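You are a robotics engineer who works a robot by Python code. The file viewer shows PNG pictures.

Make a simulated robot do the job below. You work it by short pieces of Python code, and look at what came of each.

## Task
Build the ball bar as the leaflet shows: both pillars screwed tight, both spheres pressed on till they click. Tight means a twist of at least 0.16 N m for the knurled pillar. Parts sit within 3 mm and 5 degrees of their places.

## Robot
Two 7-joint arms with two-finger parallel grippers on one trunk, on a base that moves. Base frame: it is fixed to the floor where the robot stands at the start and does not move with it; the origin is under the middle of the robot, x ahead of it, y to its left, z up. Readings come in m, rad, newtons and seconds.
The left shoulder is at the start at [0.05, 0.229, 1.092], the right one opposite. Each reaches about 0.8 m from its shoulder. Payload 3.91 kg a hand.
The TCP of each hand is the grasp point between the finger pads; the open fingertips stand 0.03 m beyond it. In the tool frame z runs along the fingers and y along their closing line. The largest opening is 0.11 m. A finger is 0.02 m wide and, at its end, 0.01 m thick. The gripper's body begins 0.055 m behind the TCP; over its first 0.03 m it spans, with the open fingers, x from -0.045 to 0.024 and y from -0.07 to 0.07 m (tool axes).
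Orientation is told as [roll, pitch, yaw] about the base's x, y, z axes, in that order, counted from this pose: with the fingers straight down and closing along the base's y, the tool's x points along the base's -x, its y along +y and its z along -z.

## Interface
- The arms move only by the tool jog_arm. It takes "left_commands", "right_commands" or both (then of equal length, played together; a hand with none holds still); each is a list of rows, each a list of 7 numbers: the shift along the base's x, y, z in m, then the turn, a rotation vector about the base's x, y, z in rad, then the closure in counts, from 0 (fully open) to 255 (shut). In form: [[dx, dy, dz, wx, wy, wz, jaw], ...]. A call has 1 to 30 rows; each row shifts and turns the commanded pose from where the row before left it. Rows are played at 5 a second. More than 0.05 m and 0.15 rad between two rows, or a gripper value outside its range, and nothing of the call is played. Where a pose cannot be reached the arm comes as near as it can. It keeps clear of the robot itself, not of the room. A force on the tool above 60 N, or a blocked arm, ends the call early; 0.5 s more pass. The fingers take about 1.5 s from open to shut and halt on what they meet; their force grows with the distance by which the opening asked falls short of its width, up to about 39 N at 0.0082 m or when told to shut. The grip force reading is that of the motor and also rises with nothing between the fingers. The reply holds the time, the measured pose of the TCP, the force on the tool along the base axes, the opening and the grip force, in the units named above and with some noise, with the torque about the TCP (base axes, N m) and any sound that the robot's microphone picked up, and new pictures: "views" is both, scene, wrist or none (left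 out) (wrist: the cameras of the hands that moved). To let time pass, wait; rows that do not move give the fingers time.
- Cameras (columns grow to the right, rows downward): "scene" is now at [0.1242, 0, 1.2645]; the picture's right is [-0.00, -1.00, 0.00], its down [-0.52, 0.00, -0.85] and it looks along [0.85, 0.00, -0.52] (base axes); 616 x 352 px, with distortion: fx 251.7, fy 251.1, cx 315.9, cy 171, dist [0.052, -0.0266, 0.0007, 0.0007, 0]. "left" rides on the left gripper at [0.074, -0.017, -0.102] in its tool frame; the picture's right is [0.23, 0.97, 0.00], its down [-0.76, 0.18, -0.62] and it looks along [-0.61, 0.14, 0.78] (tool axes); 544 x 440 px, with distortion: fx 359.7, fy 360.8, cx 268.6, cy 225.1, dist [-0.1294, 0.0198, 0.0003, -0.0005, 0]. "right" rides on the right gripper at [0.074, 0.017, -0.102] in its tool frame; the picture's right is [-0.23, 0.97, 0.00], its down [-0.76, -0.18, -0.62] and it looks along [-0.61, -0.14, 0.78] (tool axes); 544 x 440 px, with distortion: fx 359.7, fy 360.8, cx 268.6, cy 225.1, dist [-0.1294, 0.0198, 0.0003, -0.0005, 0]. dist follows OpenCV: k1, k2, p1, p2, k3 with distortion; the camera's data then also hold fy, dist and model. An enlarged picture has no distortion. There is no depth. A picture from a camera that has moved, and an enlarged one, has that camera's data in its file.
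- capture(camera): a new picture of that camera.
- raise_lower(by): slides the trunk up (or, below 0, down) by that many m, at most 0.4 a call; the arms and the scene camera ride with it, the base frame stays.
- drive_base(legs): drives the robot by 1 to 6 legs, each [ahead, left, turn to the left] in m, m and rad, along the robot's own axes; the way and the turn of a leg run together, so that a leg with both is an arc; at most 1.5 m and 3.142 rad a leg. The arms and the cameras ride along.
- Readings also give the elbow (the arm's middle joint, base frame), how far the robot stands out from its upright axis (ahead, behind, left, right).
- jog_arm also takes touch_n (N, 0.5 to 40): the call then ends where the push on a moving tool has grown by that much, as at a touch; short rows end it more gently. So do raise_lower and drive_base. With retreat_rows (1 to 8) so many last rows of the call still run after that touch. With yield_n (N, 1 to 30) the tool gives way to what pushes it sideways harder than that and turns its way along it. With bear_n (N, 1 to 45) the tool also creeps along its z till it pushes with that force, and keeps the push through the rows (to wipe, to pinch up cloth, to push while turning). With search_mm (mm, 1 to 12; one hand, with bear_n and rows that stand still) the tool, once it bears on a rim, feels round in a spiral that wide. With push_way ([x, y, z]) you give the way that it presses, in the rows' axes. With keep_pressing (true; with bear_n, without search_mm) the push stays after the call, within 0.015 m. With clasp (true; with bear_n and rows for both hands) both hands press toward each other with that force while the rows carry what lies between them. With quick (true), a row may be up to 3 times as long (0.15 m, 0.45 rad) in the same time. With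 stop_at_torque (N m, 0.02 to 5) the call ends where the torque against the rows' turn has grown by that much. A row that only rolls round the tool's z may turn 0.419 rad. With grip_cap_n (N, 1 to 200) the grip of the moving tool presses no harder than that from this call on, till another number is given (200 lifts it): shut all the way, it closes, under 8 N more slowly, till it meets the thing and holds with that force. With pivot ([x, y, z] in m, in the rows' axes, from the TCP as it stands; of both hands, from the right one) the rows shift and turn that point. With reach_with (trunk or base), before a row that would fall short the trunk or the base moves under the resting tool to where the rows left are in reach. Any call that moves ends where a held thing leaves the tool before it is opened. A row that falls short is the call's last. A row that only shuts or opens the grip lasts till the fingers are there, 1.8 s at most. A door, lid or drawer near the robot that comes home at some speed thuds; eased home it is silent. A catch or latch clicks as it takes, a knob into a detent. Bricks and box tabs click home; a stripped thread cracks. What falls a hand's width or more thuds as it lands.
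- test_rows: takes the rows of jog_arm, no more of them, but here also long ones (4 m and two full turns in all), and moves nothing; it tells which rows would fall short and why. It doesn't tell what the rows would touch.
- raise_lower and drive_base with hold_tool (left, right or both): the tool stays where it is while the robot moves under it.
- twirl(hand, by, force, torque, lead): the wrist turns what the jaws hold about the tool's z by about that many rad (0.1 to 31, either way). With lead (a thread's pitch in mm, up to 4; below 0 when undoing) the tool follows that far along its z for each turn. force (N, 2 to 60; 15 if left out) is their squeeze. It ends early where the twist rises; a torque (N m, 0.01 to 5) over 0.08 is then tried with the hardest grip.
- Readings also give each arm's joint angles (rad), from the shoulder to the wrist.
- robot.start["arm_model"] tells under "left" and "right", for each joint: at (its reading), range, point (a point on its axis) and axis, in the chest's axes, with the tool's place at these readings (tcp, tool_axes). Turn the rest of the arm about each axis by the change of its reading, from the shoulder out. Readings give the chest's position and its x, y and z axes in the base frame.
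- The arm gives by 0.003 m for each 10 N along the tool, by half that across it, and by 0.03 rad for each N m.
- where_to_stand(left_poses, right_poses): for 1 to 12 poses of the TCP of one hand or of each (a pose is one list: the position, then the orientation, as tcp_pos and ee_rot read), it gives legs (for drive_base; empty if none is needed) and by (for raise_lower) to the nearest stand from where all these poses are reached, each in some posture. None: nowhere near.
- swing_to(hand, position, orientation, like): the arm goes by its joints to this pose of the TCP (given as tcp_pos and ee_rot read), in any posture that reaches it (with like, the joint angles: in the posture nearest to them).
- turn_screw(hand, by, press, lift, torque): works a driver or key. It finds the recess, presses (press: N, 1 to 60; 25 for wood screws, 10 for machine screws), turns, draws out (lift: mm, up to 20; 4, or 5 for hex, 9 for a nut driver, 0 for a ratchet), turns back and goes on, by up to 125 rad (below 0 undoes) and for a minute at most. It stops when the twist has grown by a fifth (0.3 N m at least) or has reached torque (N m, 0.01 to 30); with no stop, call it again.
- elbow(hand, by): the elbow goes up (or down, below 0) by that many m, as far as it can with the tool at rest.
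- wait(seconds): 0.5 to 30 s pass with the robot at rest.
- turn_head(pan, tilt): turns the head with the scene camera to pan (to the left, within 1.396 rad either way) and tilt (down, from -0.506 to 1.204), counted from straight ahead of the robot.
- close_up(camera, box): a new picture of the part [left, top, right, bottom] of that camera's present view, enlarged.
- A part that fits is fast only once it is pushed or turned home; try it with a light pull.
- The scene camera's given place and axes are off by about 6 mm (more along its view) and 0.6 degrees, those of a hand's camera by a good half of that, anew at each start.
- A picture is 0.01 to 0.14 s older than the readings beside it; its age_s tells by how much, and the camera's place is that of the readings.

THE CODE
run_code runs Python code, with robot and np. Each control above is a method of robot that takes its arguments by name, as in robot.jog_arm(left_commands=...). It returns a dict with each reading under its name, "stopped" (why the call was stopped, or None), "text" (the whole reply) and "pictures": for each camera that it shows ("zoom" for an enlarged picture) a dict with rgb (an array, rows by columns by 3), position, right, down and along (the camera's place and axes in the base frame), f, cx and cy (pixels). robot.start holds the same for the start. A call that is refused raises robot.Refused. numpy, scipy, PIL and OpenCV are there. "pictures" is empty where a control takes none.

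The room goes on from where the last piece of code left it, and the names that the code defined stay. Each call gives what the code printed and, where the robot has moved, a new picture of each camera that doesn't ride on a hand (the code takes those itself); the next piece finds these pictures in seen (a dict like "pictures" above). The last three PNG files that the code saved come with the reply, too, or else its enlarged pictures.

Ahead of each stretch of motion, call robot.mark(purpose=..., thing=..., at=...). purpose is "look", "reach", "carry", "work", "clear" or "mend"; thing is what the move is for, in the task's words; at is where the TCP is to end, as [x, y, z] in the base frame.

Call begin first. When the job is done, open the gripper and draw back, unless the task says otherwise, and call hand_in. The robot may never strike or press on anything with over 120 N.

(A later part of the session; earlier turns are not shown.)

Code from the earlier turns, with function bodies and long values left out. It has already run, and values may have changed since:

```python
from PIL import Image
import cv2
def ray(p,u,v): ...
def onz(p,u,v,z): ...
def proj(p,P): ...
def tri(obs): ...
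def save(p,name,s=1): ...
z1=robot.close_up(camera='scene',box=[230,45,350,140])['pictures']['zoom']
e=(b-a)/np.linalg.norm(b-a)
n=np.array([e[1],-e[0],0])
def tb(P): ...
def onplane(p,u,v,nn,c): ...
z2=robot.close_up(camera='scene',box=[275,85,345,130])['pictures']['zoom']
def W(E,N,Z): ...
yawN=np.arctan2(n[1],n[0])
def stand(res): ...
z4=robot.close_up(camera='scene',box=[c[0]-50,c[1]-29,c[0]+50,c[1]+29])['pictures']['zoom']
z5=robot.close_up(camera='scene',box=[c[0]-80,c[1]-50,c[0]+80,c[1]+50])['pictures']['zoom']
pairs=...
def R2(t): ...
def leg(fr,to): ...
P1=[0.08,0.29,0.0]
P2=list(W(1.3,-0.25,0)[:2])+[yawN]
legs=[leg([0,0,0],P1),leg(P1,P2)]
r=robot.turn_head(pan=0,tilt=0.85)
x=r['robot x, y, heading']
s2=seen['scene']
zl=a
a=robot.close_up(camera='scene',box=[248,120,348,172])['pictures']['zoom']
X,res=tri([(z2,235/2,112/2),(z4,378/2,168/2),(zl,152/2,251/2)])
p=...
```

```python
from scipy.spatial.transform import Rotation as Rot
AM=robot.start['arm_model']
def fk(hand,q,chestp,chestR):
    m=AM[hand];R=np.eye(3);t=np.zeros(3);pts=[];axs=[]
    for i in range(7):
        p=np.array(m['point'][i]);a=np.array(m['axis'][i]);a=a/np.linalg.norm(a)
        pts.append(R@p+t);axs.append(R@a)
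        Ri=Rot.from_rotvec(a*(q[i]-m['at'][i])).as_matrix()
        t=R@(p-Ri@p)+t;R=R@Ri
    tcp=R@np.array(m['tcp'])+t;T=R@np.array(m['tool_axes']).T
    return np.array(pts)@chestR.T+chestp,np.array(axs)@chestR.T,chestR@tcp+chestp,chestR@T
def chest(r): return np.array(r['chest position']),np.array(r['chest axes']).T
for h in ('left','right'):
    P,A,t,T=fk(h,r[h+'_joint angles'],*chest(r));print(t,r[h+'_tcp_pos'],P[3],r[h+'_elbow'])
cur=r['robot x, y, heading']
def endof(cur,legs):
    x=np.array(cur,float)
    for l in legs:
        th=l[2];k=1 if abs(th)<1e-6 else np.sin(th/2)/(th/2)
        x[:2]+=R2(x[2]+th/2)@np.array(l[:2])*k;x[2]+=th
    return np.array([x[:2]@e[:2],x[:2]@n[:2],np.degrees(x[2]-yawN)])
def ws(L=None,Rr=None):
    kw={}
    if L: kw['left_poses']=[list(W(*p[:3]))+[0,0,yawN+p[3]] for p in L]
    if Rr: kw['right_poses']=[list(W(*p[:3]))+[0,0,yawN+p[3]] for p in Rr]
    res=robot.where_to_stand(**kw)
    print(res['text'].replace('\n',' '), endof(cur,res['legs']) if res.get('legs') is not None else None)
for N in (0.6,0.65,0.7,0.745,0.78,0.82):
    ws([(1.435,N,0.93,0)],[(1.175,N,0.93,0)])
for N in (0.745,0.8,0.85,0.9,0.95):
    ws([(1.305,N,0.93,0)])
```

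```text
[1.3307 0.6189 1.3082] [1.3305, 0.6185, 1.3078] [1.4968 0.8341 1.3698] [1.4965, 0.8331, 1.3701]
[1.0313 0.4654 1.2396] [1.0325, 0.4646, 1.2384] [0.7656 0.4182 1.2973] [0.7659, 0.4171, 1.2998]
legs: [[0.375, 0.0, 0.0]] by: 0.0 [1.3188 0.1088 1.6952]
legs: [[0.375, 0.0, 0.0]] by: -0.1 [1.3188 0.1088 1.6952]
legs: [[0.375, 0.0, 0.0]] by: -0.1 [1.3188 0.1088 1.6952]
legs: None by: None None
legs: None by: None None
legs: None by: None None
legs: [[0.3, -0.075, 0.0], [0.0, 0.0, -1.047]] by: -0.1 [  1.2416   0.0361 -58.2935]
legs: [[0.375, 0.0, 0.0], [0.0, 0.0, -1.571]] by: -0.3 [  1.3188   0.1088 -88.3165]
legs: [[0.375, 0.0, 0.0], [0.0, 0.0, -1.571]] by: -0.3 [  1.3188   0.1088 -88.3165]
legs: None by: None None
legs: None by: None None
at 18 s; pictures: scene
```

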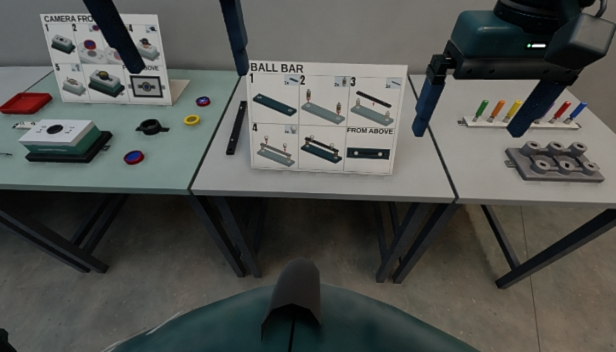

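```python
from scipy.optimize import least_squares
R0=np.diag([-1.,1,-1])
def Rtool(rpy): return Rot.from_euler('xyz',rpy).as_matrix()@R0
def ik(hand,p,Rt,cp,cR,q0,elz=None,wq=0.003):
    rg=np.array(AM[hand]['range'])
    def f(q):
        P,A,t,T=fk(hand,q,cp,cR)
        out=[(t-p),0.3*Rot.from_matrix(T@Rt.T).as_rotvec(),wq*(q-q0)]
        if elz is not None: out.append([0.03*(P[3][2]-elz)])
        return np.concatenate(out)
    s=least_squares(f,np.clip(q0,rg[:,0]+1e-3,rg[:,1]-1e-3),bounds=(rg[:,0],rg[:,1]),xtol=1e-6,ftol=1e-6,max_nfev=60)
    return s.x,np.linalg.norm(s.fun[:6])
LB=[np.array([1.102,0.333,0.84]),np.array([1.529,0.352,0.84]),np.array([1.096,0.488,1.113]),np.array([1.524,0.507,1.113])]
uu,vv=np.meshgrid(np.linspace(0,1,60),np.linspace(0,1,30));uu=uu.ravel()[:,None];vv=vv.ravel()[:,None]
LP=(LB[0]*(1-uu)+LB[1]*uu)*(1-vv)+(LB[2]*(1-uu)+LB[3]*uu)*vv
LPw=LP@np.array([e,n,[0,0,1]])
def segd(a,b,P):
    d=b-a;t=np.clip((P-a)@d/(d@d),0,1);return np.min(np.linalg.norm(P-a-t[:,None]*d,axis=1))
def clear(hand,q,cp,cR):
    P,A,t,T=fk(hand,q,cp,cR)
    return np.array([segd(P[1],P[3],LPw),min(segd(P[4],P[5],LPw),segd(P[3],P[4],LPw)),segd(P[5],t,LPw)])
def chest_at(E,N,phi,z): return W(E,N,z),Rot.from_euler('z',yawN+np.radians(phi)).as_matrix()
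qL=np.array(r['left_joint angles'])
tg=dict(sphR=(1.12,0.587,0.90),pilL=(1.295,0.587,0.915),holeR=(1.175,0.745,0.92),holeL=(1.435,0.745,0.92),bar=(1.617,0.556,0.87))
import time
t0=time.time()
for phi in (-35,-50,-65):
    cp,cR=chest_at(1.31,0.10,phi,1.272)
    print('phi',phi)
    for k,v in tg.items():
        for elz in (None,1.45):
            q,err=ik('left',W(*v),Rtool([0,0,yawN+np.radians(-90)]),cp,cR,qL,elz,wq=0.001)
            P=fk('left',q,cp,cR)[0]
            print(k,elz,round(err,4),q.round(2),tb(P[3]).round(2),clear('left',q,cp,cR).round(3))
print(time.time()-t0)
print(robot.test_rows(left_commands=[[0.1,0,0,0,0,0,0]]))
```

```text
phi -35
sphR None 0.0194 [ 1.53  0.38 -2.12  1.42 -1.57  1.   -3.  ] [1.38 0.57 1.25] [0.141 0.08  0.082]
sphR 1.45 0.0194 [ 1.54  0.37 -2.14  1.42 -1.56  0.99 -3.  ] [1.38 0.57 1.25] [0.144 0.08  0.082]
pilL None 0.0102 [ 1.86  0.74 -2.57  1.89 -1.64  0.75 -3.  ] [1.5  0.58 1.32] [0.196 0.08  0.08 ]
pilL 1.45 0.0102 [ 1.86  0.74 -2.57  1.89 -1.64  0.75 -3.  ] [1.5  0.58 1.32] [0.196 0.08  0.08 ]
holeR None 0.1004 [ 1.7   0.47 -2.41  1.39 -1.57  0.78 -3.  ] [1.41 0.58 1.29] [0.176 0.142 0.152]
holeR 1.45 0.1004 [ 1.7   0.47 -2.41  1.39 -1.57  0.78 -3.  ] [1.41 0.58 1.29] [0.176 0.142 0.152]
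holeL None 0.1163 [ 1.79  1.04 -2.57  1.74 -2.    0.76 -3.  ] [1.59 0.56 1.29] [0.179 0.12  0.144]
holeL 1.45 0.1163 [ 1.79  1.04 -2.57  1.74 -2.    0.76 -3.  ] [1.59 0.56 1.29] [0.179 0.12  0.144]
bar None 0.0 [-0.91  2.16 -0.58  1.92 -2.28 -0.01 -2.91] [1.61 0.54 1.36] [0.226 0.105 0.115]
bar 1.45 0.0001 [-0.91  2.16 -0.59  1.92 -2.28 -0.01 -2.91] [1.61 0.54 1.36] [0.226 0.105 0.115]
phi -50
sphR None 0.0 [ 1.29  0.84 -1.76  1.63 -1.8   1.19 -2.99] [1.4  0.61 1.21] [0.114 0.1   0.1  ]
sphR 1.45 0.0001 [ 1.8   0.57 -2.57  1.63 -1.35  0.71 -2.99] [1.32 0.6  1.32] [0.186 0.099 0.1  ]
pilL None 0.0028 [ 1.9   1.28 -2.57  2.07 -1.85  0.93 -3.  ] [1.53 0.6  1.29] [0.169 0.088 0.088]
pilL 1.45 0.0028 [ 1.9   1.28 -2.57  2.07 -1.85  0.93 -3.  ] [1.53 0.6  1.29] [0.169 0.088 0.088]
holeR None 0.0772 [ 1.82  0.81 -2.57  1.56 -1.58  0.75 -3.  ] [1.39 0.61 1.31] [0.182 0.169 0.175]
holeR 1.45 0.0772 [ 1.82  0.81 -2.57  1.56 -1.58  0.75 -3.  ] [1.39 0.61 1.31] [0.182 0.169 0.175]
holeL None 0.0 [-1.07  2.45 -0.55  1.54 -2.69 -0.47 -1.94] [1.39 0.6  1.37] [0.212 0.218 0.242]
holeL 1.45 0.0001 [-1.03  2.4  -0.52  1.54 -2.86 -0.45 -1.82] [1.4  0.6  1.37] [0.213 0.218 0.242]
bar None 0.0001 [-0.06  1.92 -1.5   1.92 -2.38  0.   -3.  ] [1.6  0.54 1.36] [0.219 0.105 0.115]
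bar 1.45 0.0001 [-0.06  1.92 -1.5   1.92 -2.38  0.   -3.  ] [1.6  0.54 1.36] [0.219 0.105 0.115]
phi -65
sphR None 0.0 [ 1.27  1.24 -1.82  1.86 -1.84  1.1  -2.88] [1.38 0.64 1.23] [0.136 0.1   0.1  ]
sphR 1.45 0.0001 [ 1.84  1.07 -2.57  1.86 -1.67  0.81 -2.82] [1.33 0.64 1.3 ] [0.173 0.1   0.1  ]
pilL None 0.0001 [ 0.54  1.79 -1.36  2.19 -1.94  0.82 -3.  ] [1.51 0.6  1.31] [0.184 0.09  0.09 ]
pilL 1.45 0.0001 [-0.56  2.1  -0.57  2.19 -1.98  0.36 -2.68] [1.39 0.62 1.39] [0.212 0.09  0.09 ]
holeR None 0.0684 [ 1.9   1.28 -2.57  1.68 -1.75  0.89 -3.  ] [1.4  0.64 1.29] [0.167 0.182 0.187]
holeR 1.45 0.0684 [ 1.9   1.28 -2.57  1.68 -1.75  0.89 -3.  ] [1.4  0.64 1.29] [0.167 0.182 0.187]
holeL None 0.0 [-0.66  2.11 -0.95  1.6  -2.86 -0.4  -1.96] [1.39 0.62 1.38] [0.209 0.225 0.242]
holeL 1.45 0.0001 [-0.66  2.11 -0.95  1.61 -2.86 -0.4  -1.96] [1.39 0.62 1.38] [0.209 0.225 0.242]
bar None 0.0 [ 0.77  2.06 -2.46  1.84 -2.52 -0.09 -3.  ] [1.57 0.54 1.36] [0.213 0.1   0.115]
bar 1.45 0.0001 [ 0.77  2.06 -2.46  1.84 -2.52 -0.09 -3.  ] [1.57 0.54 1.36] [0.213 0.1   0.115]
0.94134521484375
{'stopped': None, 'text': 'every row is in reach', 'every row is in reach': '', 'pictures': {}}
at 18 s; pictures: scene
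```

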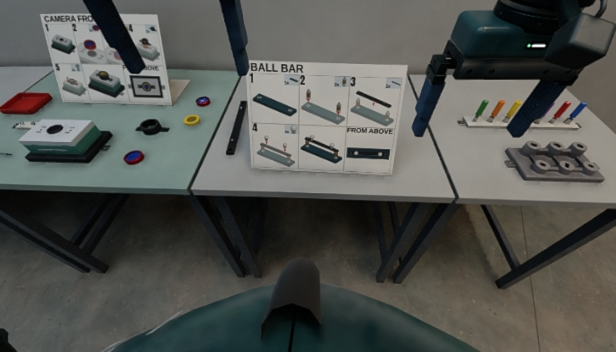

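```python
def ik3(hand,p,Rt,cp,cR,q0,q3):
    def full(x): return np.r_[x[:2],q3,x[2:]]
    def f(x):
        P,A,t,T=fk(hand,full(x),cp,cR)
        return np.r_[(t-p),0.3*Rot.from_matrix(T@Rt.T).as_rotvec()]
    s=least_squares(f,np.r_[q0[:2],q0[3:]],max_nfev=60,method='trf',x_scale=0.3)
    return full(s.x),np.linalg.norm(s.fun)
rgL=np.array(AM['left']['range'])
for phi in (-45,-60):
    cp,cR=chest_at(1.31,0.10,phi,1.272)
    print('phi',phi)
    for k,v in tg.items():
        q=np.array([1.2,0.8,-1.3,1.3,-1.7,1.4,0])
        for q3 in (-0.9,-1.3,-1.7,-2.1):
            q,err=ik3('left',W(*v),Rtool([0,0,yawN+np.radians(90 if k!='bar' else 180)]),cp,cR,q,q3)
            P=fk('left',q,cp,cR)[0]
            print(k,round(err,4),q.round(2),tb(P[3]).round(2),clear('left',q,cp,cR).round(3),'' if np.all((q>rgL[:,0])&(q<rgL[:,1])) else 'LIM')
```

```text
phi -45
sphR 0.0 [ 0.73  0.59 -0.9   1.54 -2.24  1.64 -0.1 ] [1.42 0.54 1.08] [0.002 0.05  0.101] 
sphR 0.0 [ 0.98  0.69 -1.3   1.54 -2.01  1.44  0.03] [1.42 0.58 1.14] [0.055 0.079 0.101] 
sphR 0.0 [ 1.26  0.71 -1.7   1.54 -1.81  1.24  0.1 ] [1.4  0.6  1.19] [0.101 0.1   0.101] 
sphR 0.0 [ 1.52  0.64 -2.1   1.54 -1.6   1.01  0.13] [1.37 0.6  1.25] [0.143 0.1   0.101] 
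pilL 0.0 [ 0.5   1.2  -0.9   2.   -2.02  1.39 -0.07] [1.59 0.55 1.17] [0.081 0.069 0.09 ] 
pilL 0.0 [ 0.84  1.26 -1.3   2.   -1.96  1.27 -0.02] [1.58 0.56 1.2 ] [0.105 0.087 0.09 ] 
pilL 0.0 [ 1.18  1.27 -1.7   2.   -1.91  1.17  0.02] [1.57 0.57 1.23] [0.125 0.09  0.09 ] 
pilL 0.0 [ 1.52  1.23 -2.1   2.   -1.85  1.06  0.06] [1.55 0.58 1.26] [0.147 0.09  0.09 ] 
holeR 0.0 [ 0.93  0.69 -0.9   1.08 -2.1   1.53 -0.55] [1.42 0.57 1.13] [0.05  0.075 0.253] 
holeR 0.0 [ 1.12  0.76 -1.3   1.08 -1.83  1.38 -0.48] [1.43 0.59 1.17] [0.085 0.107 0.253] 
holeR 0.0 [ 1.33  0.77 -1.7   1.08 -1.59  1.22 -0.46] [1.42 0.6  1.21] [0.117 0.14  0.253] 
holeR 0.0 [ 1.53  0.72 -2.1   1.08 -1.32  1.07 -0.48] [1.4  0.61 1.25] [0.145 0.172 0.253] 
holeL 0.0 [ 0.51  1.43 -0.9   1.49 -1.67  1.18 -0.75] [1.62 0.54 1.23] [0.137 0.138 0.242] 
holeL 0.0 [ 0.86  1.45 -1.3   1.49 -1.62  1.13 -0.75] [1.62 0.55 1.24] [0.145 0.146 0.242] 
holeL 0.0 [ 1.21  1.45 -1.7   1.49 -1.57  1.09 -0.75] [1.62 0.55 1.25] [0.151 0.152 0.242] 
holeL 0.0 [ 1.56  1.44 -2.1   1.49 -1.52  1.04 -0.75] [1.61 0.55 1.26] [0.158 0.159 0.242] 
bar 0.0 [-0.81  2.06 -0.9   1.93 -1.46 -0.19  0.98] [1.56 0.57 1.35] [0.213 0.1   0.115] 
bar 0.0 [-0.13  1.92 -1.3   1.93 -1.68  0.12  0.99] [1.64 0.52 1.36] [0.225 0.108 0.115] 
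bar 0.0 [ 0.44  1.9  -1.7   1.93 -1.7   0.32  0.88] [1.67 0.48 1.35] [0.23  0.112 0.115] 
bar 0.0 [ 1.04  1.98 -2.1   1.93 -1.77  0.55  0.79] [1.71 0.43 1.32] [0.236 0.114 0.115] 
phi -60
sphR 0.0 [ 0.59  1.03 -0.9   1.79 -2.06  1.46  0.1 ] [1.42 0.6  1.13] [0.062 0.099 0.101] 
sphR 0.0 [ 0.89  1.1  -1.3   1.79 -1.94  1.3   0.17] [1.41 0.62 1.18] [0.096 0.101 0.101] 
sphR 0.0 [ 1.2   1.11 -1.7   1.79 -1.85  1.16  0.22] [1.39 0.63 1.21] [0.123 0.101 0.101] 
sphR 0.0 [ 1.51  1.06 -2.1   1.79 -1.74  1.01  0.26] [1.37 0.63 1.25] [0.147 0.101 0.101] 
pilL 0.0 [ 0.17  1.69 -0.9   2.16 -1.92  0.91  0.12] [1.53 0.6  1.29] [0.173 0.09  0.09 ] 
pilL 0.0 [ 0.6   1.66 -1.3   2.16 -1.93  0.96  0.1 ] [1.54 0.59 1.28] [0.166 0.09  0.09 ] 
pilL 0.0 [ 1.03  1.66 -1.7   2.16 -1.94  1.    0.08] [1.54 0.59 1.27] [0.16 0.09 0.09] 
pilL 0.0 [ 1.45  1.68 -2.1   2.16 -1.95  1.04  0.06] [1.55 0.58 1.26] [0.153 0.09  0.09 ] 
holeR 0.0 [ 0.7   1.17 -0.9   1.38 -1.84  1.36 -0.4 ] [1.44 0.61 1.18] [0.095 0.127 0.253] 
holeR 0.0 [ 0.98  1.22 -1.3   1.38 -1.71  1.25 -0.37] [1.43 0.62 1.21] [0.118 0.152 0.253] 
holeR 0.0 [ 1.27  1.23 -1.7   1.38 -1.59  1.15 -0.37] [1.42 0.63 1.23] [0.135 0.174 0.253] 
holeR 0.0 [ 1.56  1.2  -2.1   1.38 -1.46  1.04 -0.37] [1.41 0.63 1.26] [0.152 0.197 0.253] 
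holeL 0.0 [-0.25  1.94 -0.9   1.59 -0.84  0.52 -1.08] [1.5  0.6  1.36] [0.208 0.214 0.242] 
holeL 0.0 [ 0.41  1.83 -1.3   1.59 -1.23  0.72 -0.88] [1.55 0.58 1.33] [0.196 0.196 0.242] 
holeL 0.0 [ 0.97  1.82 -1.7   1.59 -1.4   0.86 -0.82] [1.58 0.56 1.3 ] [0.181 0.179 0.242] 
holeL 0.0 [ 1.57  1.88 -2.1   1.59 -1.58  1.04 -0.81] [1.6  0.54 1.26] [0.154 0.152 0.242] 
bar 0.0 [-1.4   2.   -0.9   1.87 -1.35 -0.77  1.1 ] [1.43 0.63 1.28] [0.163 0.086 0.115] LIM
bar 0.0 [-0.77  1.88 -1.3   1.87 -1.48 -0.51  1.04] [1.48 0.61 1.32] [0.188 0.092 0.115] 
bar 0.0 [-0.22  1.87 -1.7   1.87 -1.58 -0.34  1.02] [1.52 0.59 1.34] [0.2   0.096 0.115] 
bar 0.0 [ 0.36  1.93 -2.1   1.87 -1.84 -0.14  1.14] [1.57 0.56 1.36] [0.211 0.101 0.115]
at 18 s; pictures: none, as the robot has not moved
```

```python
P3=list(W(1.29,0.09,0)[:2])+[yawN+np.radians(-58)]
legs=[leg(cur,P3)];print(legs)
robot.mark(purpose='reach',thing='ball bar table',at=list(W(1.03,0.417,1.31)))
r=robot.drive_base(legs=legs);print(r['stopped'],r['text'])
x=r['robot x, y, heading'];print(endof(x,[]))
r=robot.turn_head(pan=float(yawN-x[2]),tilt=0.95)
s3=r['pictures']['scene'];save(s3,'s3.png',2);print(tb(s3['position']))
```

```text
[[0.3372757913029798, 0.15950904606585675, -1.0418774578561205]]
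stopped in leg 1: the robot was blocked (the scanner: something stands in the base's way); the commanded pose is now the measured one time_s: 25.4
left_tcp_pos: [1.1297, 0.1696, 1.3075]
left_ee_rot: [0.0, 0.0, -2.002]
left_ft_force: [0.5, -0.4, 0.2]
left_torque: [-0.01, 0.0, -0.01]
left_gripper_width: 0.11
left_gripper_force: 0.1
left_joint angles: [1.929, 0.621, -1.278, 1.761, -1.159, 1.986, -1.869]
left_elbow: [1.4001, 0.1525, 1.371]
right_tcp_pos: [0.8354, 0.3315, 1.2404]
right_ee_rot: [-0.001, -0.001, -2.002]
right_ft_force: [0.7, 0.6, -0.5]
right_torque: [0.05, -0.01, -0.02]
right_gripper_width: 0.1101
right_gripper_force: 0.1
right_joint angles: [1.644, 0.836, -1.105, 2.028, -1.274, 2.009, -1.871]
right_elbow: [0.6462, 0.5258, 1.2981]
trunk travel left (down, up): [-0.492, 0.011]
robot x, y, heading: [1.1668, 0.5859, -2.004]
stands out: [0.437, 0.295, 0.461, 0.516]
chest position: [1.1669, 0.5853, 1.2726]
chest axes: [[-0.4174, -0.9087, 0.0], [0.9087, -0.4174, 0.0], [0.0, 0.0, 1.0]]
head pan, tilt: [0.002, 0.848]
stops so far: 1
stopped in leg 1: the robot was blocked (the scanner: something stands in the base's way); the commanded pose is now the measured one
[  1.3039   0.0677 -54.4547]
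[1.2784 0.1621 1.4097]
at 27 s; pictures: scene, s3.png
```

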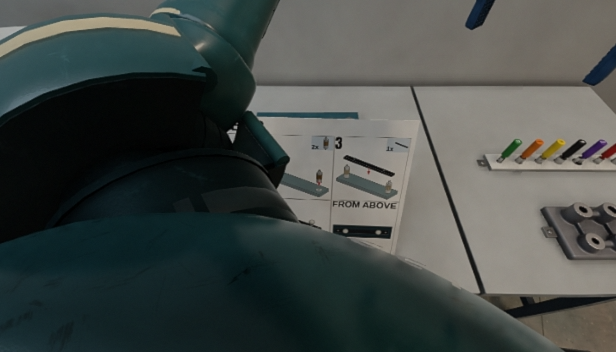

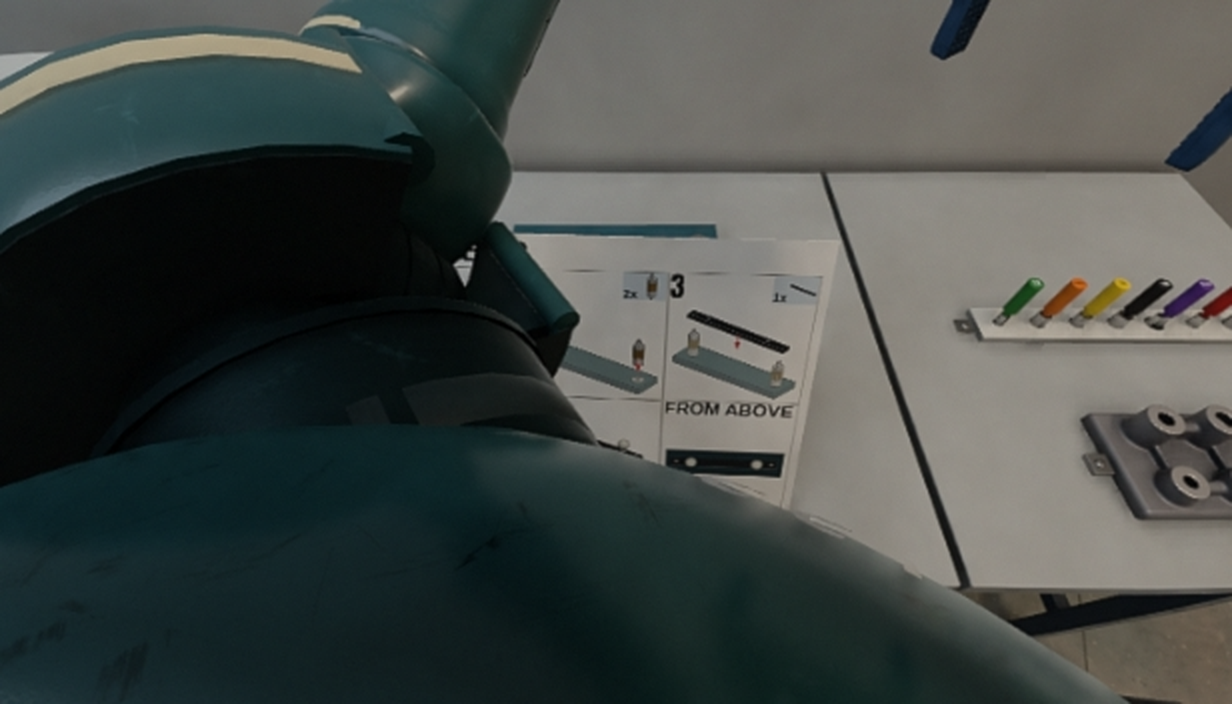

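```python
cp,cR=chest(r);print(tb(cp))
for k,v in tg.items():
    q=np.array([1.2,0.8,-1.3,1.3,-1.7,1.4,0])
    for q3 in (-0.9,-1.3,-1.7,-2.1):
        q,err=ik3('left',W(*v),Rtool([0,0,yawN+np.radians(90 if k!='bar' else 180)]),cp,cR,q,q3)
        P=fk('left',q,cp,cR)[0]
        print(k,round(err,4),q.round(2),tb(P[3]).round(2),clear('left',q,cp,cR).round(3),'' if np.all((q>rgL[:,0])&(q<rgL[:,1])) else 'LIM')
def yawof(r,h='left'): return r[h+'_ee_rot'][2]
def rows_to(r,p,yaw,jaw,h='left',vmax=0.035,wmax=0.12,dyaw=None,nmin=2,Rt=None):
    p0=np.array(r[h+'_tcp_pos']);Ra=Rtool(r[h+'_ee_rot']);Rb=Rtool([0,0,yaw]) if Rt is None else Rt
    w=Rot.from_matrix(Rb@Ra.T).as_rotvec();d=np.array(p)-p0
    N=max(nmin,int(np.ceil(1.25*max(np.linalg.norm(d)/vmax,np.linalg.norm(w)/wmax))))
    N=min(N,30)
    t=(np.arange(N)+0.5)/N;s=np.minimum(1,np.minimum(t,1-t)/0.2);s/=s.sum()
    return [list(map(float,np.r_[d*k,w*k]))+[jaw] for k in s]
def st(r,h='left'):
    print('t',r['time_s'],'stop:',r['stopped'],'| tcp',tb(np.array(r[h+'_tcp_pos'])),'rot',r[h+'_ee_rot'][:2],'yaw',round(np.degrees((r[h+'_ee_rot'][2]-yawN+np.pi/2)%(2*np.pi)-np.pi/2),1),'F',r[h+'_ft_force'],'T',r[h+'_torque'],'w',r[h+'_gripper_width'],r[h+'_gripper_force'])
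    print('   q',r[h+'_joint angles'],'elbow',tb(np.array(r[h+'_elbow'])),'chest z',r['chest position'][2],'clear',clear(h,r[h+'_joint angles'],*chest(r)))
Y90=yawN+np.pi/2
rows=rows_to(r,W(1.17,0.66,1.17),Y90,0)
print(len(rows),robot.test_rows(left_commands=rows)['text'])
st(r)
```

```text
[1.3037 0.0682 1.2726]
sphR 0.0 [ 0.68  0.89 -0.9   1.62 -2.09  1.51 -0.06] [1.42 0.55 1.12] [0.029 0.05  0.101] 
sphR 0.0 [ 0.95  0.97 -1.3   1.62 -1.93  1.34  0.02] [1.41 0.57 1.17] [0.074 0.09  0.101] 
sphR 0.0 [ 1.24  0.98 -1.7   1.62 -1.79  1.18  0.07] [1.4  0.59 1.21] [0.111 0.099 0.101] 
sphR 0.0 [ 1.52  0.93 -2.1   1.62 -1.64  1.    0.1 ] [1.37 0.59 1.25] [0.145 0.1   0.101] 
pilL 0.0 [ 0.35  1.51 -0.9   2.01 -1.88  1.1  -0.08] [1.56 0.55 1.25] [0.137 0.086 0.09 ] 
pilL 0.0 [ 0.73  1.52 -1.3   2.01 -1.87  1.08 -0.07] [1.56 0.55 1.25] [0.141 0.086 0.09 ] 
pilL 0.0 [ 1.12  1.53 -1.7   2.01 -1.86  1.06 -0.06] [1.55 0.55 1.26] [0.145 0.087 0.09 ] 
pilL 0.0 [ 1.51  1.52 -2.1   2.01 -1.85  1.04 -0.06] [1.55 0.55 1.26] [0.149 0.087 0.09 ] 
holeR 0.0 [ 0.85  0.96 -0.9   1.13 -1.95  1.44 -0.57] [1.42 0.57 1.15] [0.065 0.08  0.253] 
holeR 0.0 [ 1.06  1.02 -1.3   1.13 -1.74  1.31 -0.53] [1.41 0.58 1.19] [0.096 0.111 0.253] 
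holeR 0.0 [ 1.3   1.03 -1.7   1.13 -1.54  1.18 -0.52] [1.41 0.59 1.22] [0.122 0.14  0.253] 
holeR 0.0 [ 1.53  0.98 -2.1   1.13 -1.33  1.05 -0.54] [1.39 0.59 1.25] [0.146 0.169 0.253] 
holeL 0.0 [ 0.23  1.65 -0.9   1.41 -1.35  0.93 -0.91] [1.57 0.54 1.29] [0.171 0.161 0.242] 
holeL 0.0 [ 0.68  1.64 -1.3   1.41 -1.39  0.97 -0.9 ] [1.58 0.54 1.28] [0.165 0.155 0.242] 
holeL 0.0 [ 1.11  1.63 -1.7   1.41 -1.43  1.   -0.89] [1.58 0.54 1.27] [0.16  0.15  0.242] 
holeL 0.0 [ 1.55  1.64 -2.1   1.41 -1.47  1.03 -0.89] [1.58 0.53 1.26] [0.155 0.144 0.242] 
bar 0.0 [-1.27  2.1  -0.9   1.8  -1.51 -0.63  1.27] [1.44 0.59 1.3 ] [0.181 0.08  0.115] LIM
bar 0.0 [-0.5   1.92 -1.3   1.8  -1.9  -0.26  1.38] [1.53 0.55 1.35] [0.214 0.093 0.115] 
bar 0.0 [ 0.1   1.91 -1.7   1.8  -2.92 -0.11  2.26] [1.58 0.52 1.36] [0.225 0.099 0.116] LIM
bar 0.0 [ 0.75  2.   -2.1   1.8  -4.4  -0.27  3.55] [1.63 0.47 1.35] [0.233 0.105 0.115] LIM
27 every row is in reach
t 27.0 stop: None | tcp [1.0658 0.4112 1.3075] rot [0.0, 0.0] yaw -54.3 F [0.1, 0.0, -0.2] T [0.03, 0.0, -0.01] w 0.11 0.0
   q [1.929, 0.621, -1.278, 1.761, -1.159, 1.986, -1.869] elbow [1.2924 0.5597 1.371 ] chest z 1.2726 clear [0.2223 0.2649 0.2124]
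at 27 s; pictures: scene
```

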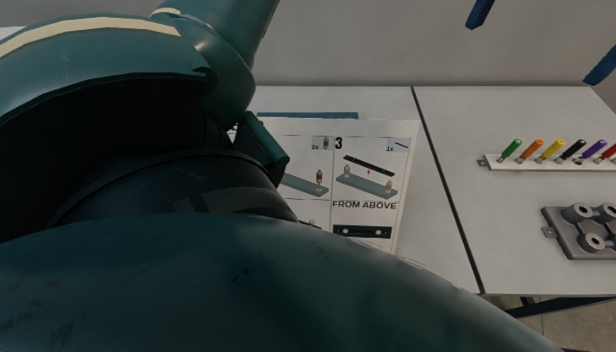

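```python
robot.mark(purpose='reach',thing='first pillar',at=list(W(1.238,0.587,0.92)))
r=robot.jog_arm(left_commands=rows_to(r,W(1.135,0.64,1.14),Y90,0));st(r)
def cap(h='left'): return robot.capture(camera=h)['pictures'][h]
def zoom(box,h='left'): return robot.close_up(camera=h,box=[float(b) for b in box])['pictures']['zoom']
def zat(p,P,half=45,h='left'):
    c=proj(p,P);H,Wd=p['rgb'].shape[:2];hy=half*H/Wd
    c[0]=np.clip(c[0],half,Wd-half);c[1]=np.clip(c[1],hy,H-hy)
    return zoom([c[0]-half,c[1]-hy,c[0]+half,c[1]+hy],h)
h1=cap();save(h1,'h1.png',2)
```

```text
t 32.7 stop: None | tcp [1.1352 0.6399 1.1412] rot [0.002, 0.001] yaw 90.2 F [0.6, 0.6, 0.2] T [0.0, 0.01, -0.01] w 0.11 0.1
   q [1.923, 1.107, -1.852, 1.642, -1.41, 1.595, -0.103] elbow [1.4307 0.5887 1.3199] chest z 1.273 clear [0.1925 0.2252 0.1522]
at 33 s; pictures: scene, h1.png
```

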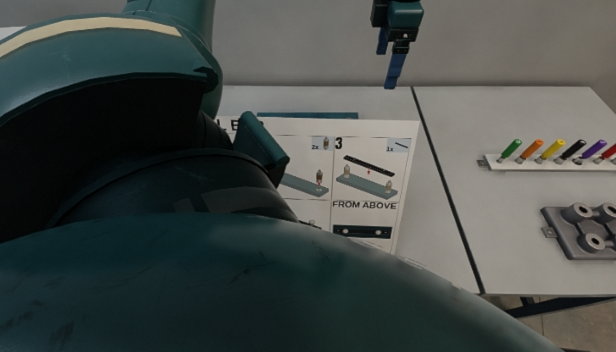

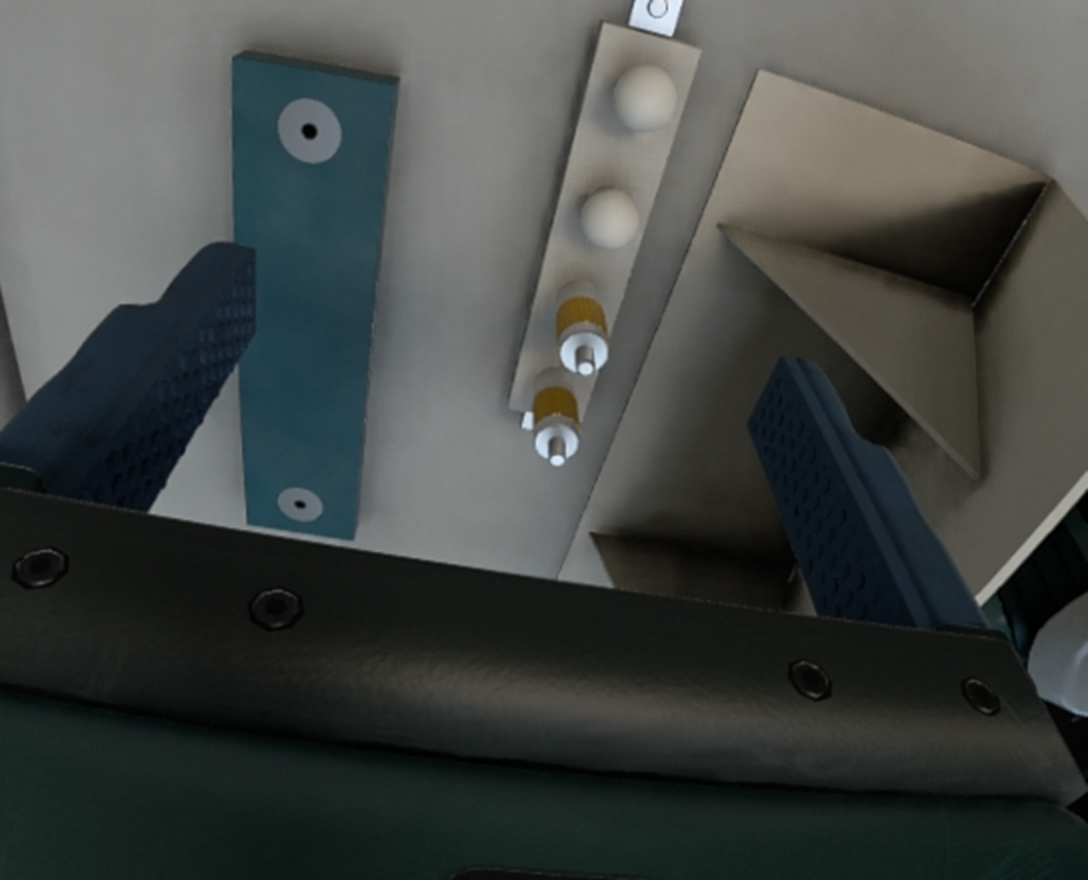

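```python
def zpx(u,v,half=45,h='left'):
    hy=half*440/544;u=np.clip(u,half,544-half);v=np.clip(v,hy,440-hy)
    return zoom([u-half,v-hy,u+half,v+hy],h)
def tile(ps,name,cols=2,s=1):
    ims=[np.asarray(p['rgb']).astype(np.uint8) if isinstance(p,dict) else p for p in ps]
    while len(ims)%cols: ims.append(np.zeros_like(ims[0]))
    im=np.vstack([np.hstack(ims[i:i+cols]) for i in range(0,len(ims),cols)])
    im=Image.fromarray(im)
    if s!=1: im=im.resize((int(im.width*s),int(im.height*s)),Image.LANCZOS)
    im.save(name)
A1=dict(holeR=zpx(155,65),holeL=zpx(150,252),sphR=zpx(322,49),sphL=zpx(305,109),pilR=zpx(291,168),pilL=zpx(278,212))
tile([A1[k] for k in ('holeR','holeL','sphR','sphL')],'a.png')
tile([A1[k] for k in ('pilR','pilL')],'b.png')
for k,p in A1.items(): print(k,p['position'],p['along'],p['f'],p['cx'],p['cy'],p['rgb'].shape)
```

```text
holeR [ 1.2484 -0.0479  1.2432] [ 0.4542  0.4256 -0.7827] 1891.8 902.4 1103.7 (442, 544, 3)
holeL [ 1.2484 -0.0479  1.2432] [ 0.4542  0.4256 -0.7827] 2064.5 968.6 62.0 (442, 544, 3)
sphR [ 1.2484 -0.0479  1.2432] [ 0.4542  0.4256 -0.7827] 1919.9 -30.2 1200.1 (442, 544, 3)
sphL [ 1.2484 -0.0479  1.2432] [ 0.4542  0.4256 -0.7827] 2064.3 55.7 900.5 (442, 544, 3)
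pilR [ 1.2484 -0.0479  1.2432] [ 0.4542  0.4256 -0.7827] 2148.3 135.9 564.7 (442, 544, 3)
pilL [ 1.2484 -0.0479  1.2432] [ 0.4542  0.4256 -0.7827] 2161.8 214.9 299.7 (442, 544, 3)
at 33 s; pictures: a.png, b.png
```

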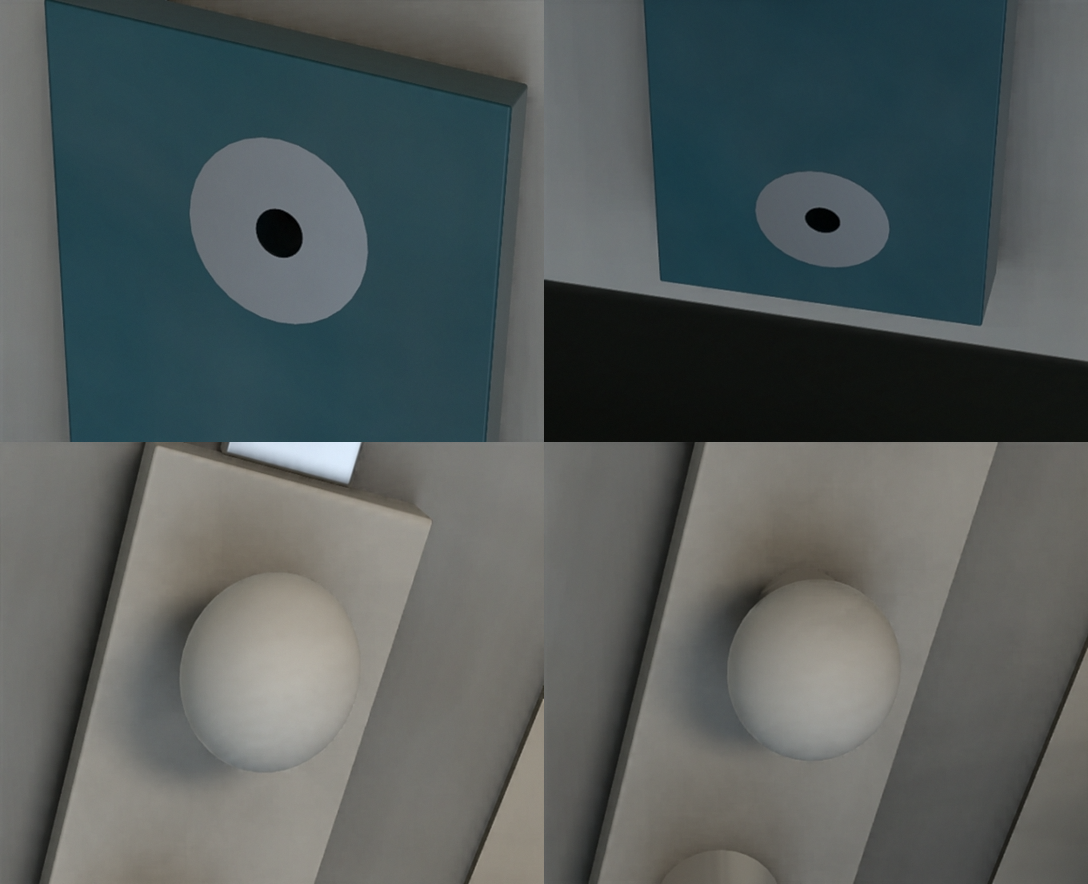

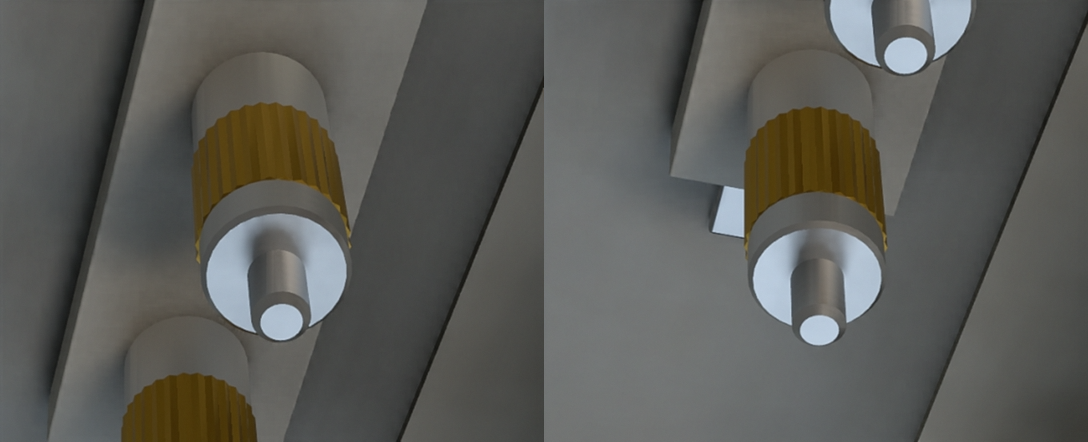

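```python
OBS=dict(holeR=[(A1['holeR'],279,233)],holeL=[(A1['holeL'],822.5-544,220)],sphR=[(A1['sphR'],269.5,672-442)],sphL=[(A1['sphL'],814-544,669.5-442)],pinR=[(A1['pilR'],281,322)],pinL=[(A1['pilL'],819.5-544,330)])
for k in OBS:
    a,b=pairs[k]
    X,res=tri(OBS[k]+[(z2,a[0]/2,a[1]/2),(z4,b[0]/2,b[1]/2)]);print(k,tb(X),res)
for z in (0.855,0.86,0.865):
    a=onz(*OBS['holeR'][0],z);b=onz(*OBS['holeL'][0],z);print(z,tb(a),tb(b),np.linalg.norm(a-b))
p=A1['holeR'];print('hole d',np.linalg.norm(onz(p,256,229,.862)-onz(p,303,237,.862)),'ring',np.linalg.norm(onz(p,190,214,.862)-onz(p,368,249,.862)))
p=A1['pilR'];print('pillar d',np.linalg.norm(onz(p,200,270,.92)-onz(p,352,270,.92)),'pin',np.linalg.norm(onz(p,251,315,.935)-onz(p,310,315,.935)))
p=A1['sphL'];print('sphere d',np.linalg.norm(onz(p,727-544,228,.889)-onz(p,901-544,228,.889)))
print('leaf top',[tb(onz(h1,u/2,v/2,1.111)) for u,v in ((975,598),(1086,472))])
```

```text
holeR [1.1788 0.7483 0.8657] [0.0017 0.0007 0.0011]
holeL [1.4385 0.7445 0.8675] [0.001  0.0009 0.0005]
sphR [1.1226 0.5896 0.8873] [0.0025 0.0011 0.0015]
sphL [1.1827 0.5894 0.8876] [0.0019 0.0009 0.0013]
pinR [1.2434 0.5896 0.9355] [0.0004 0.0005 0.0005]
pinL [1.3032 0.5893 0.9361] [0.0001 0.0007 0.0007]
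0.855 [1.1813 0.7523 0.855 ] [1.452  0.7466 0.855 ] 0.2708093151449855
0.86 [1.1797 0.7511 0.86  ] [1.447  0.7455 0.86  ] 0.2673213023275591
0.865 [1.1782 0.7499 0.865 ] [1.442  0.7444 0.865 ] 0.2638332895101327
hole d 0.008670281579610396 ring 0.032799832249102434
pillar d 0.02635174745693521 pin 0.009902835115525688
sphere d 0.03031127403616324
leaf top [array([1.1887, 0.4928, 1.111 ]), array([1.1378, 0.4921, 1.111 ])]
at 33 s; pictures: none, as the robot has not moved
```

```python
F1=zpx(120,145,48);F2=zpx(390,200,48)
Rt=Rtool(r['left_ee_rot']);t=np.array(r['left_tcp_pos'])
def draw(p,pts,col=(255,0,0)):
    im=np.ascontiguousarray(np.asarray(p['rgb']).astype(np.uint8)).copy()
    for P in pts:
        c=proj(p,P);cv2.drawMarker(im,(int(round(c[0])),int(round(c[1]))),col,cv2.MARKER_CROSS,9,1)
    return im
def bright(im,g=0.6): return (255*(np.asarray(im)/255.)**g).astype(np.uint8)
pts=[t+Rt@np.array([x,y,0.03]) for x in (-.01,.01) for y in (-.055,.055)]
tile([bright(draw(F1,pts)),bright(draw(F2,pts))],'a.png',s=1.5)
print([proj(F1,P) for P in pts],[proj(F2,P) for P in pts])
print(Rt.T@(F1['position']-t),Rt.T@F1['right'],Rt.T@F1['down'],Rt.T@F1['along'])
```

```text
[array([390.0033, 343.7687]), array([1656.0885,  590.8618]), array([391.146 , 111.0254]), array([1757.8802,  401.5495])] [array([-1100.8511,    41.038 ]), array([219.6105, 298.7434]), array([-1099.6594,  -201.7012]), array([325.7739, 101.3005])]
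[ 0.0739 -0.0185 -0.102 ] [ 0.2265  0.9739 -0.0005] [-0.7621  0.1768 -0.6228] [-0.6066  0.1415  0.7824]
at 33 s; pictures: a.png
```

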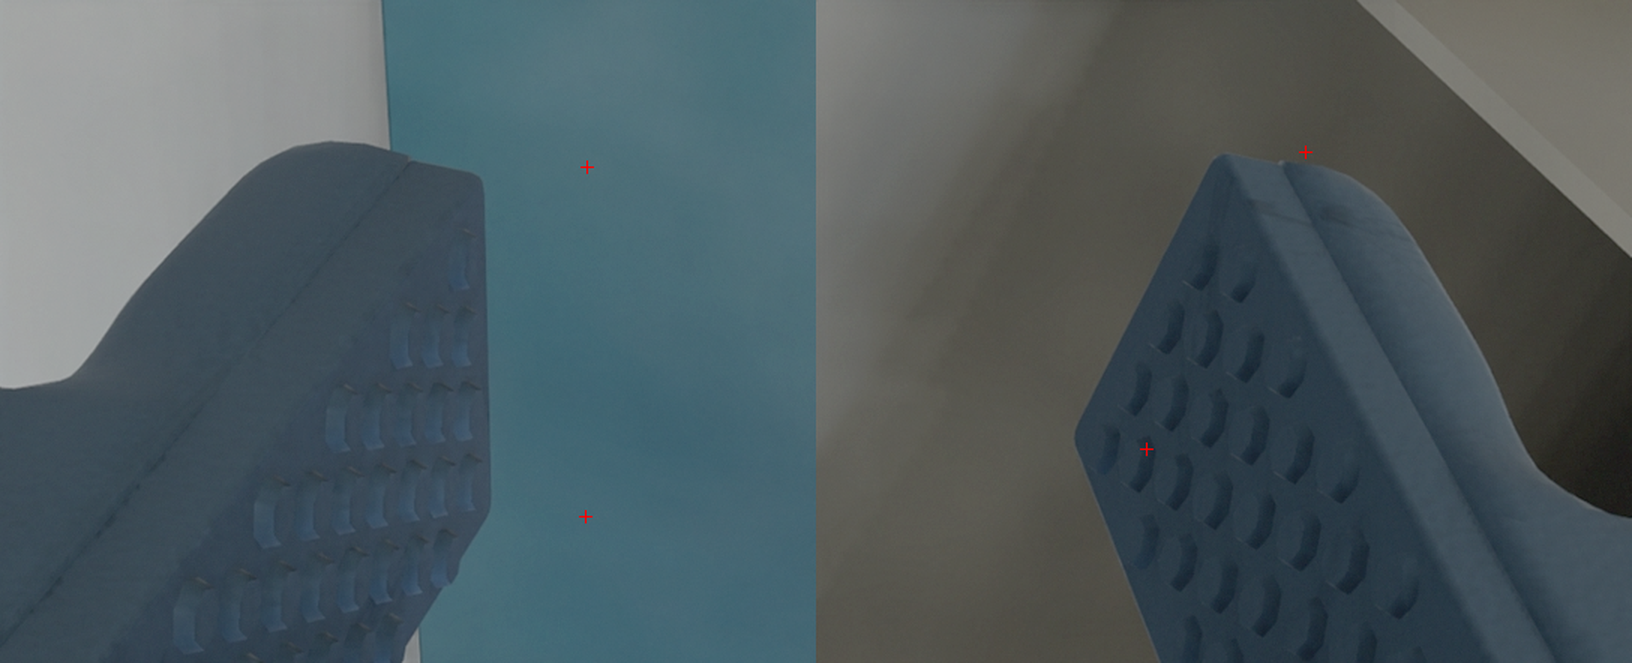

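```python
for i in range(3):
    c=robot.capture(camera='left');p=c['pictures']['left']
    print(list(c.keys()), p['position'],p['along'])
print(c['text'])
for rr,p in ((robot.start,None),):
    pass
print(h_left['position'])
print(r['left_tcp_pos'],r['left_ee_rot'],fk('left',r['left_joint angles'],*chest(r))[2])
```

```text
['stopped', 'text', 'taken', 'pictures'] [ 1.2484 -0.0479  1.2432] [ 0.4542  0.4256 -0.7827]
['stopped', 'text', 'taken', 'pictures'] [ 1.2484 -0.0479  1.2432] [ 0.4542  0.4256 -0.7827]
['stopped', 'text', 'taken', 'pictures'] [ 1.2484 -0.0479  1.2432] [ 0.4542  0.4256 -0.7827]
taken
[1.2781 0.6729 1.4087]
[1.3031, 0.0051, 1.1412] [0.002, 0.001, 0.521] [1.3043 0.0064 1.1422]
at 33 s; pictures: none, as the robot has not moved
```

```python
a_=np.radians(13.1);b_=np.radians(38.5)
M=np.array([[np.sin(a_),np.cos(a_),0],[-np.cos(b_)*np.cos(a_),np.cos(b_)*np.sin(a_),-np.sin(b_)],[-np.sin(b_)*np.cos(a_),np.sin(b_)*np.sin(a_),np.cos(b_)]]).T
C0=np.array([0.074,-0.0172,-0.102])
def toolpose(p):
    Rc=np.array([p['right'],p['down'],p['along']]).T
    Rt=Rot.from_matrix(Rc@M.T).as_matrix();return np.array(p['position'])-Rt@C0,Rt
def pose():
    p=cap();t,Rt=toolpose(p)
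    return {'left_tcp_pos':t,'left_ee_rot':Rot.from_matrix(Rt@R0).as_euler('xyz'),'pic':p}
def J(w): return int(round(255*(1-w/0.11)))
def go(P,yaw,jaw,**kw):
    global r
    k2={k:kw.pop(k) for k in ('vmax','wmax','nmin','Rt') if k in kw}
    r=robot.jog_arm(left_commands=rows_to(pose(),P,yaw,jaw,**k2),**kw);st(r)
    q=pose();print('   cam-pose',tb(q['left_tcp_pos']),q['left_ee_rot'][:2],np.degrees(q['left_ee_rot'][2]-yawN).round(2))
    return q['pic']
h2=go(W(1.19,0.605,1.03),Y90,J(0.075))
save(h2,'h2.png',2)
```

```text
t 34.1 stop: None | tcp [1.1888 0.6031 1.0283] rot [-0.002, -0.001] yaw 89.8 F [-1.1, 0.5, 0.3] T [0.0, 0.03, -0.03] w 0.0752 0.0
   q [1.731, 1.29, -1.93, 1.911, -1.597, 1.363, -0.01] elbow [1.4796 0.5862 1.282 ] chest z 1.273 clear [0.167  0.1545 0.1113]
   cam-pose [1.1887 0.6043 1.0292] [-0.0013 -0.0016] 89.69
at 34 s; pictures: scene, h2.png
```

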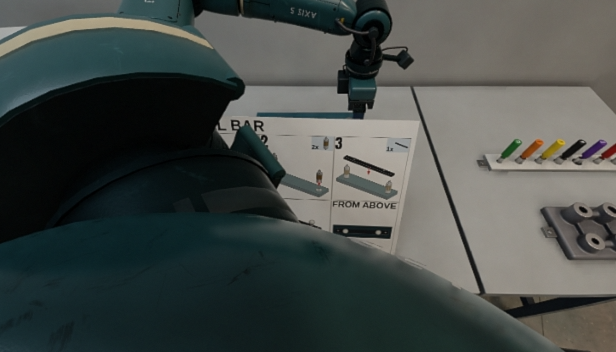

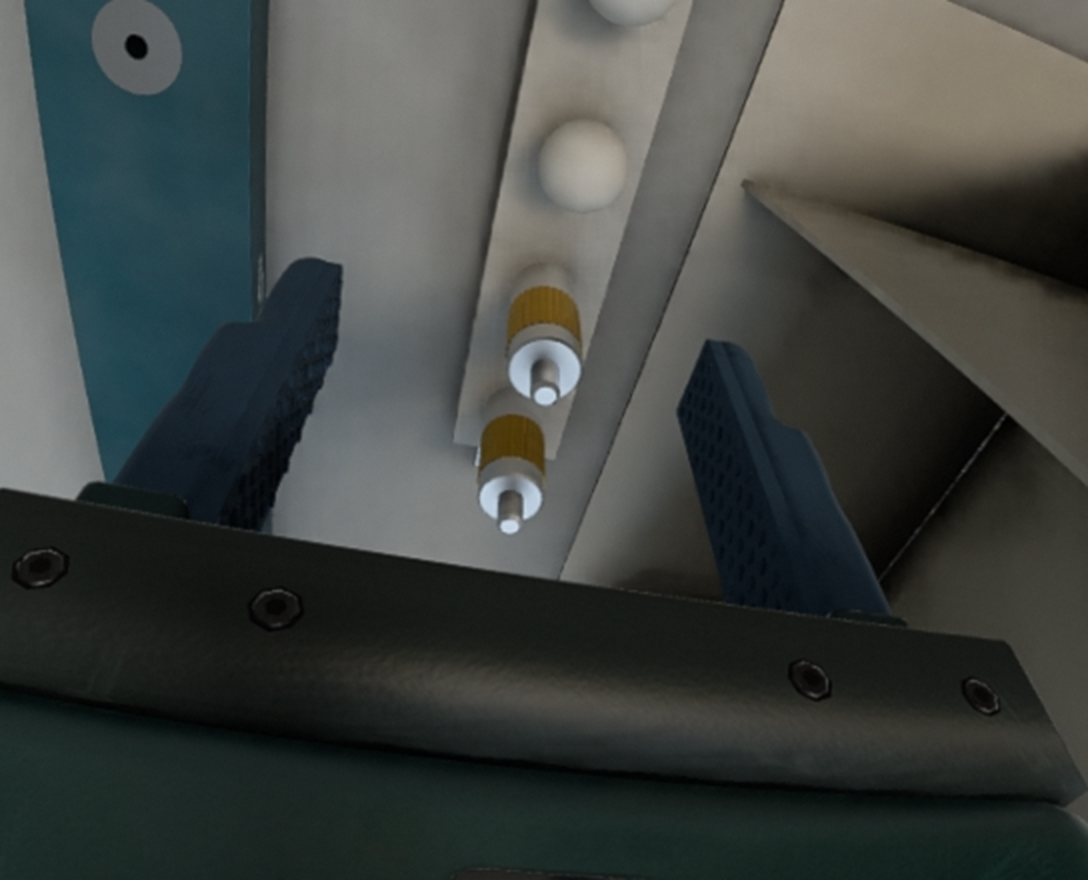

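```python
A2=dict(holeR=zpx(68,23),sphL=zpx(291,83),pilR=zpx(272,180),pilL=zpx(255,245),f1=zpx(160,150),f2=zpx(352,190))
tile([A2[k] for k in ('holeR','sphL','pilR','pilL')],'a.png')
tile([bright(A2[k]['rgb']) for k in ('f1','f2')],'b.png',s=1.5)
```

```text
at 34 s; pictures: a.png, b.png
```

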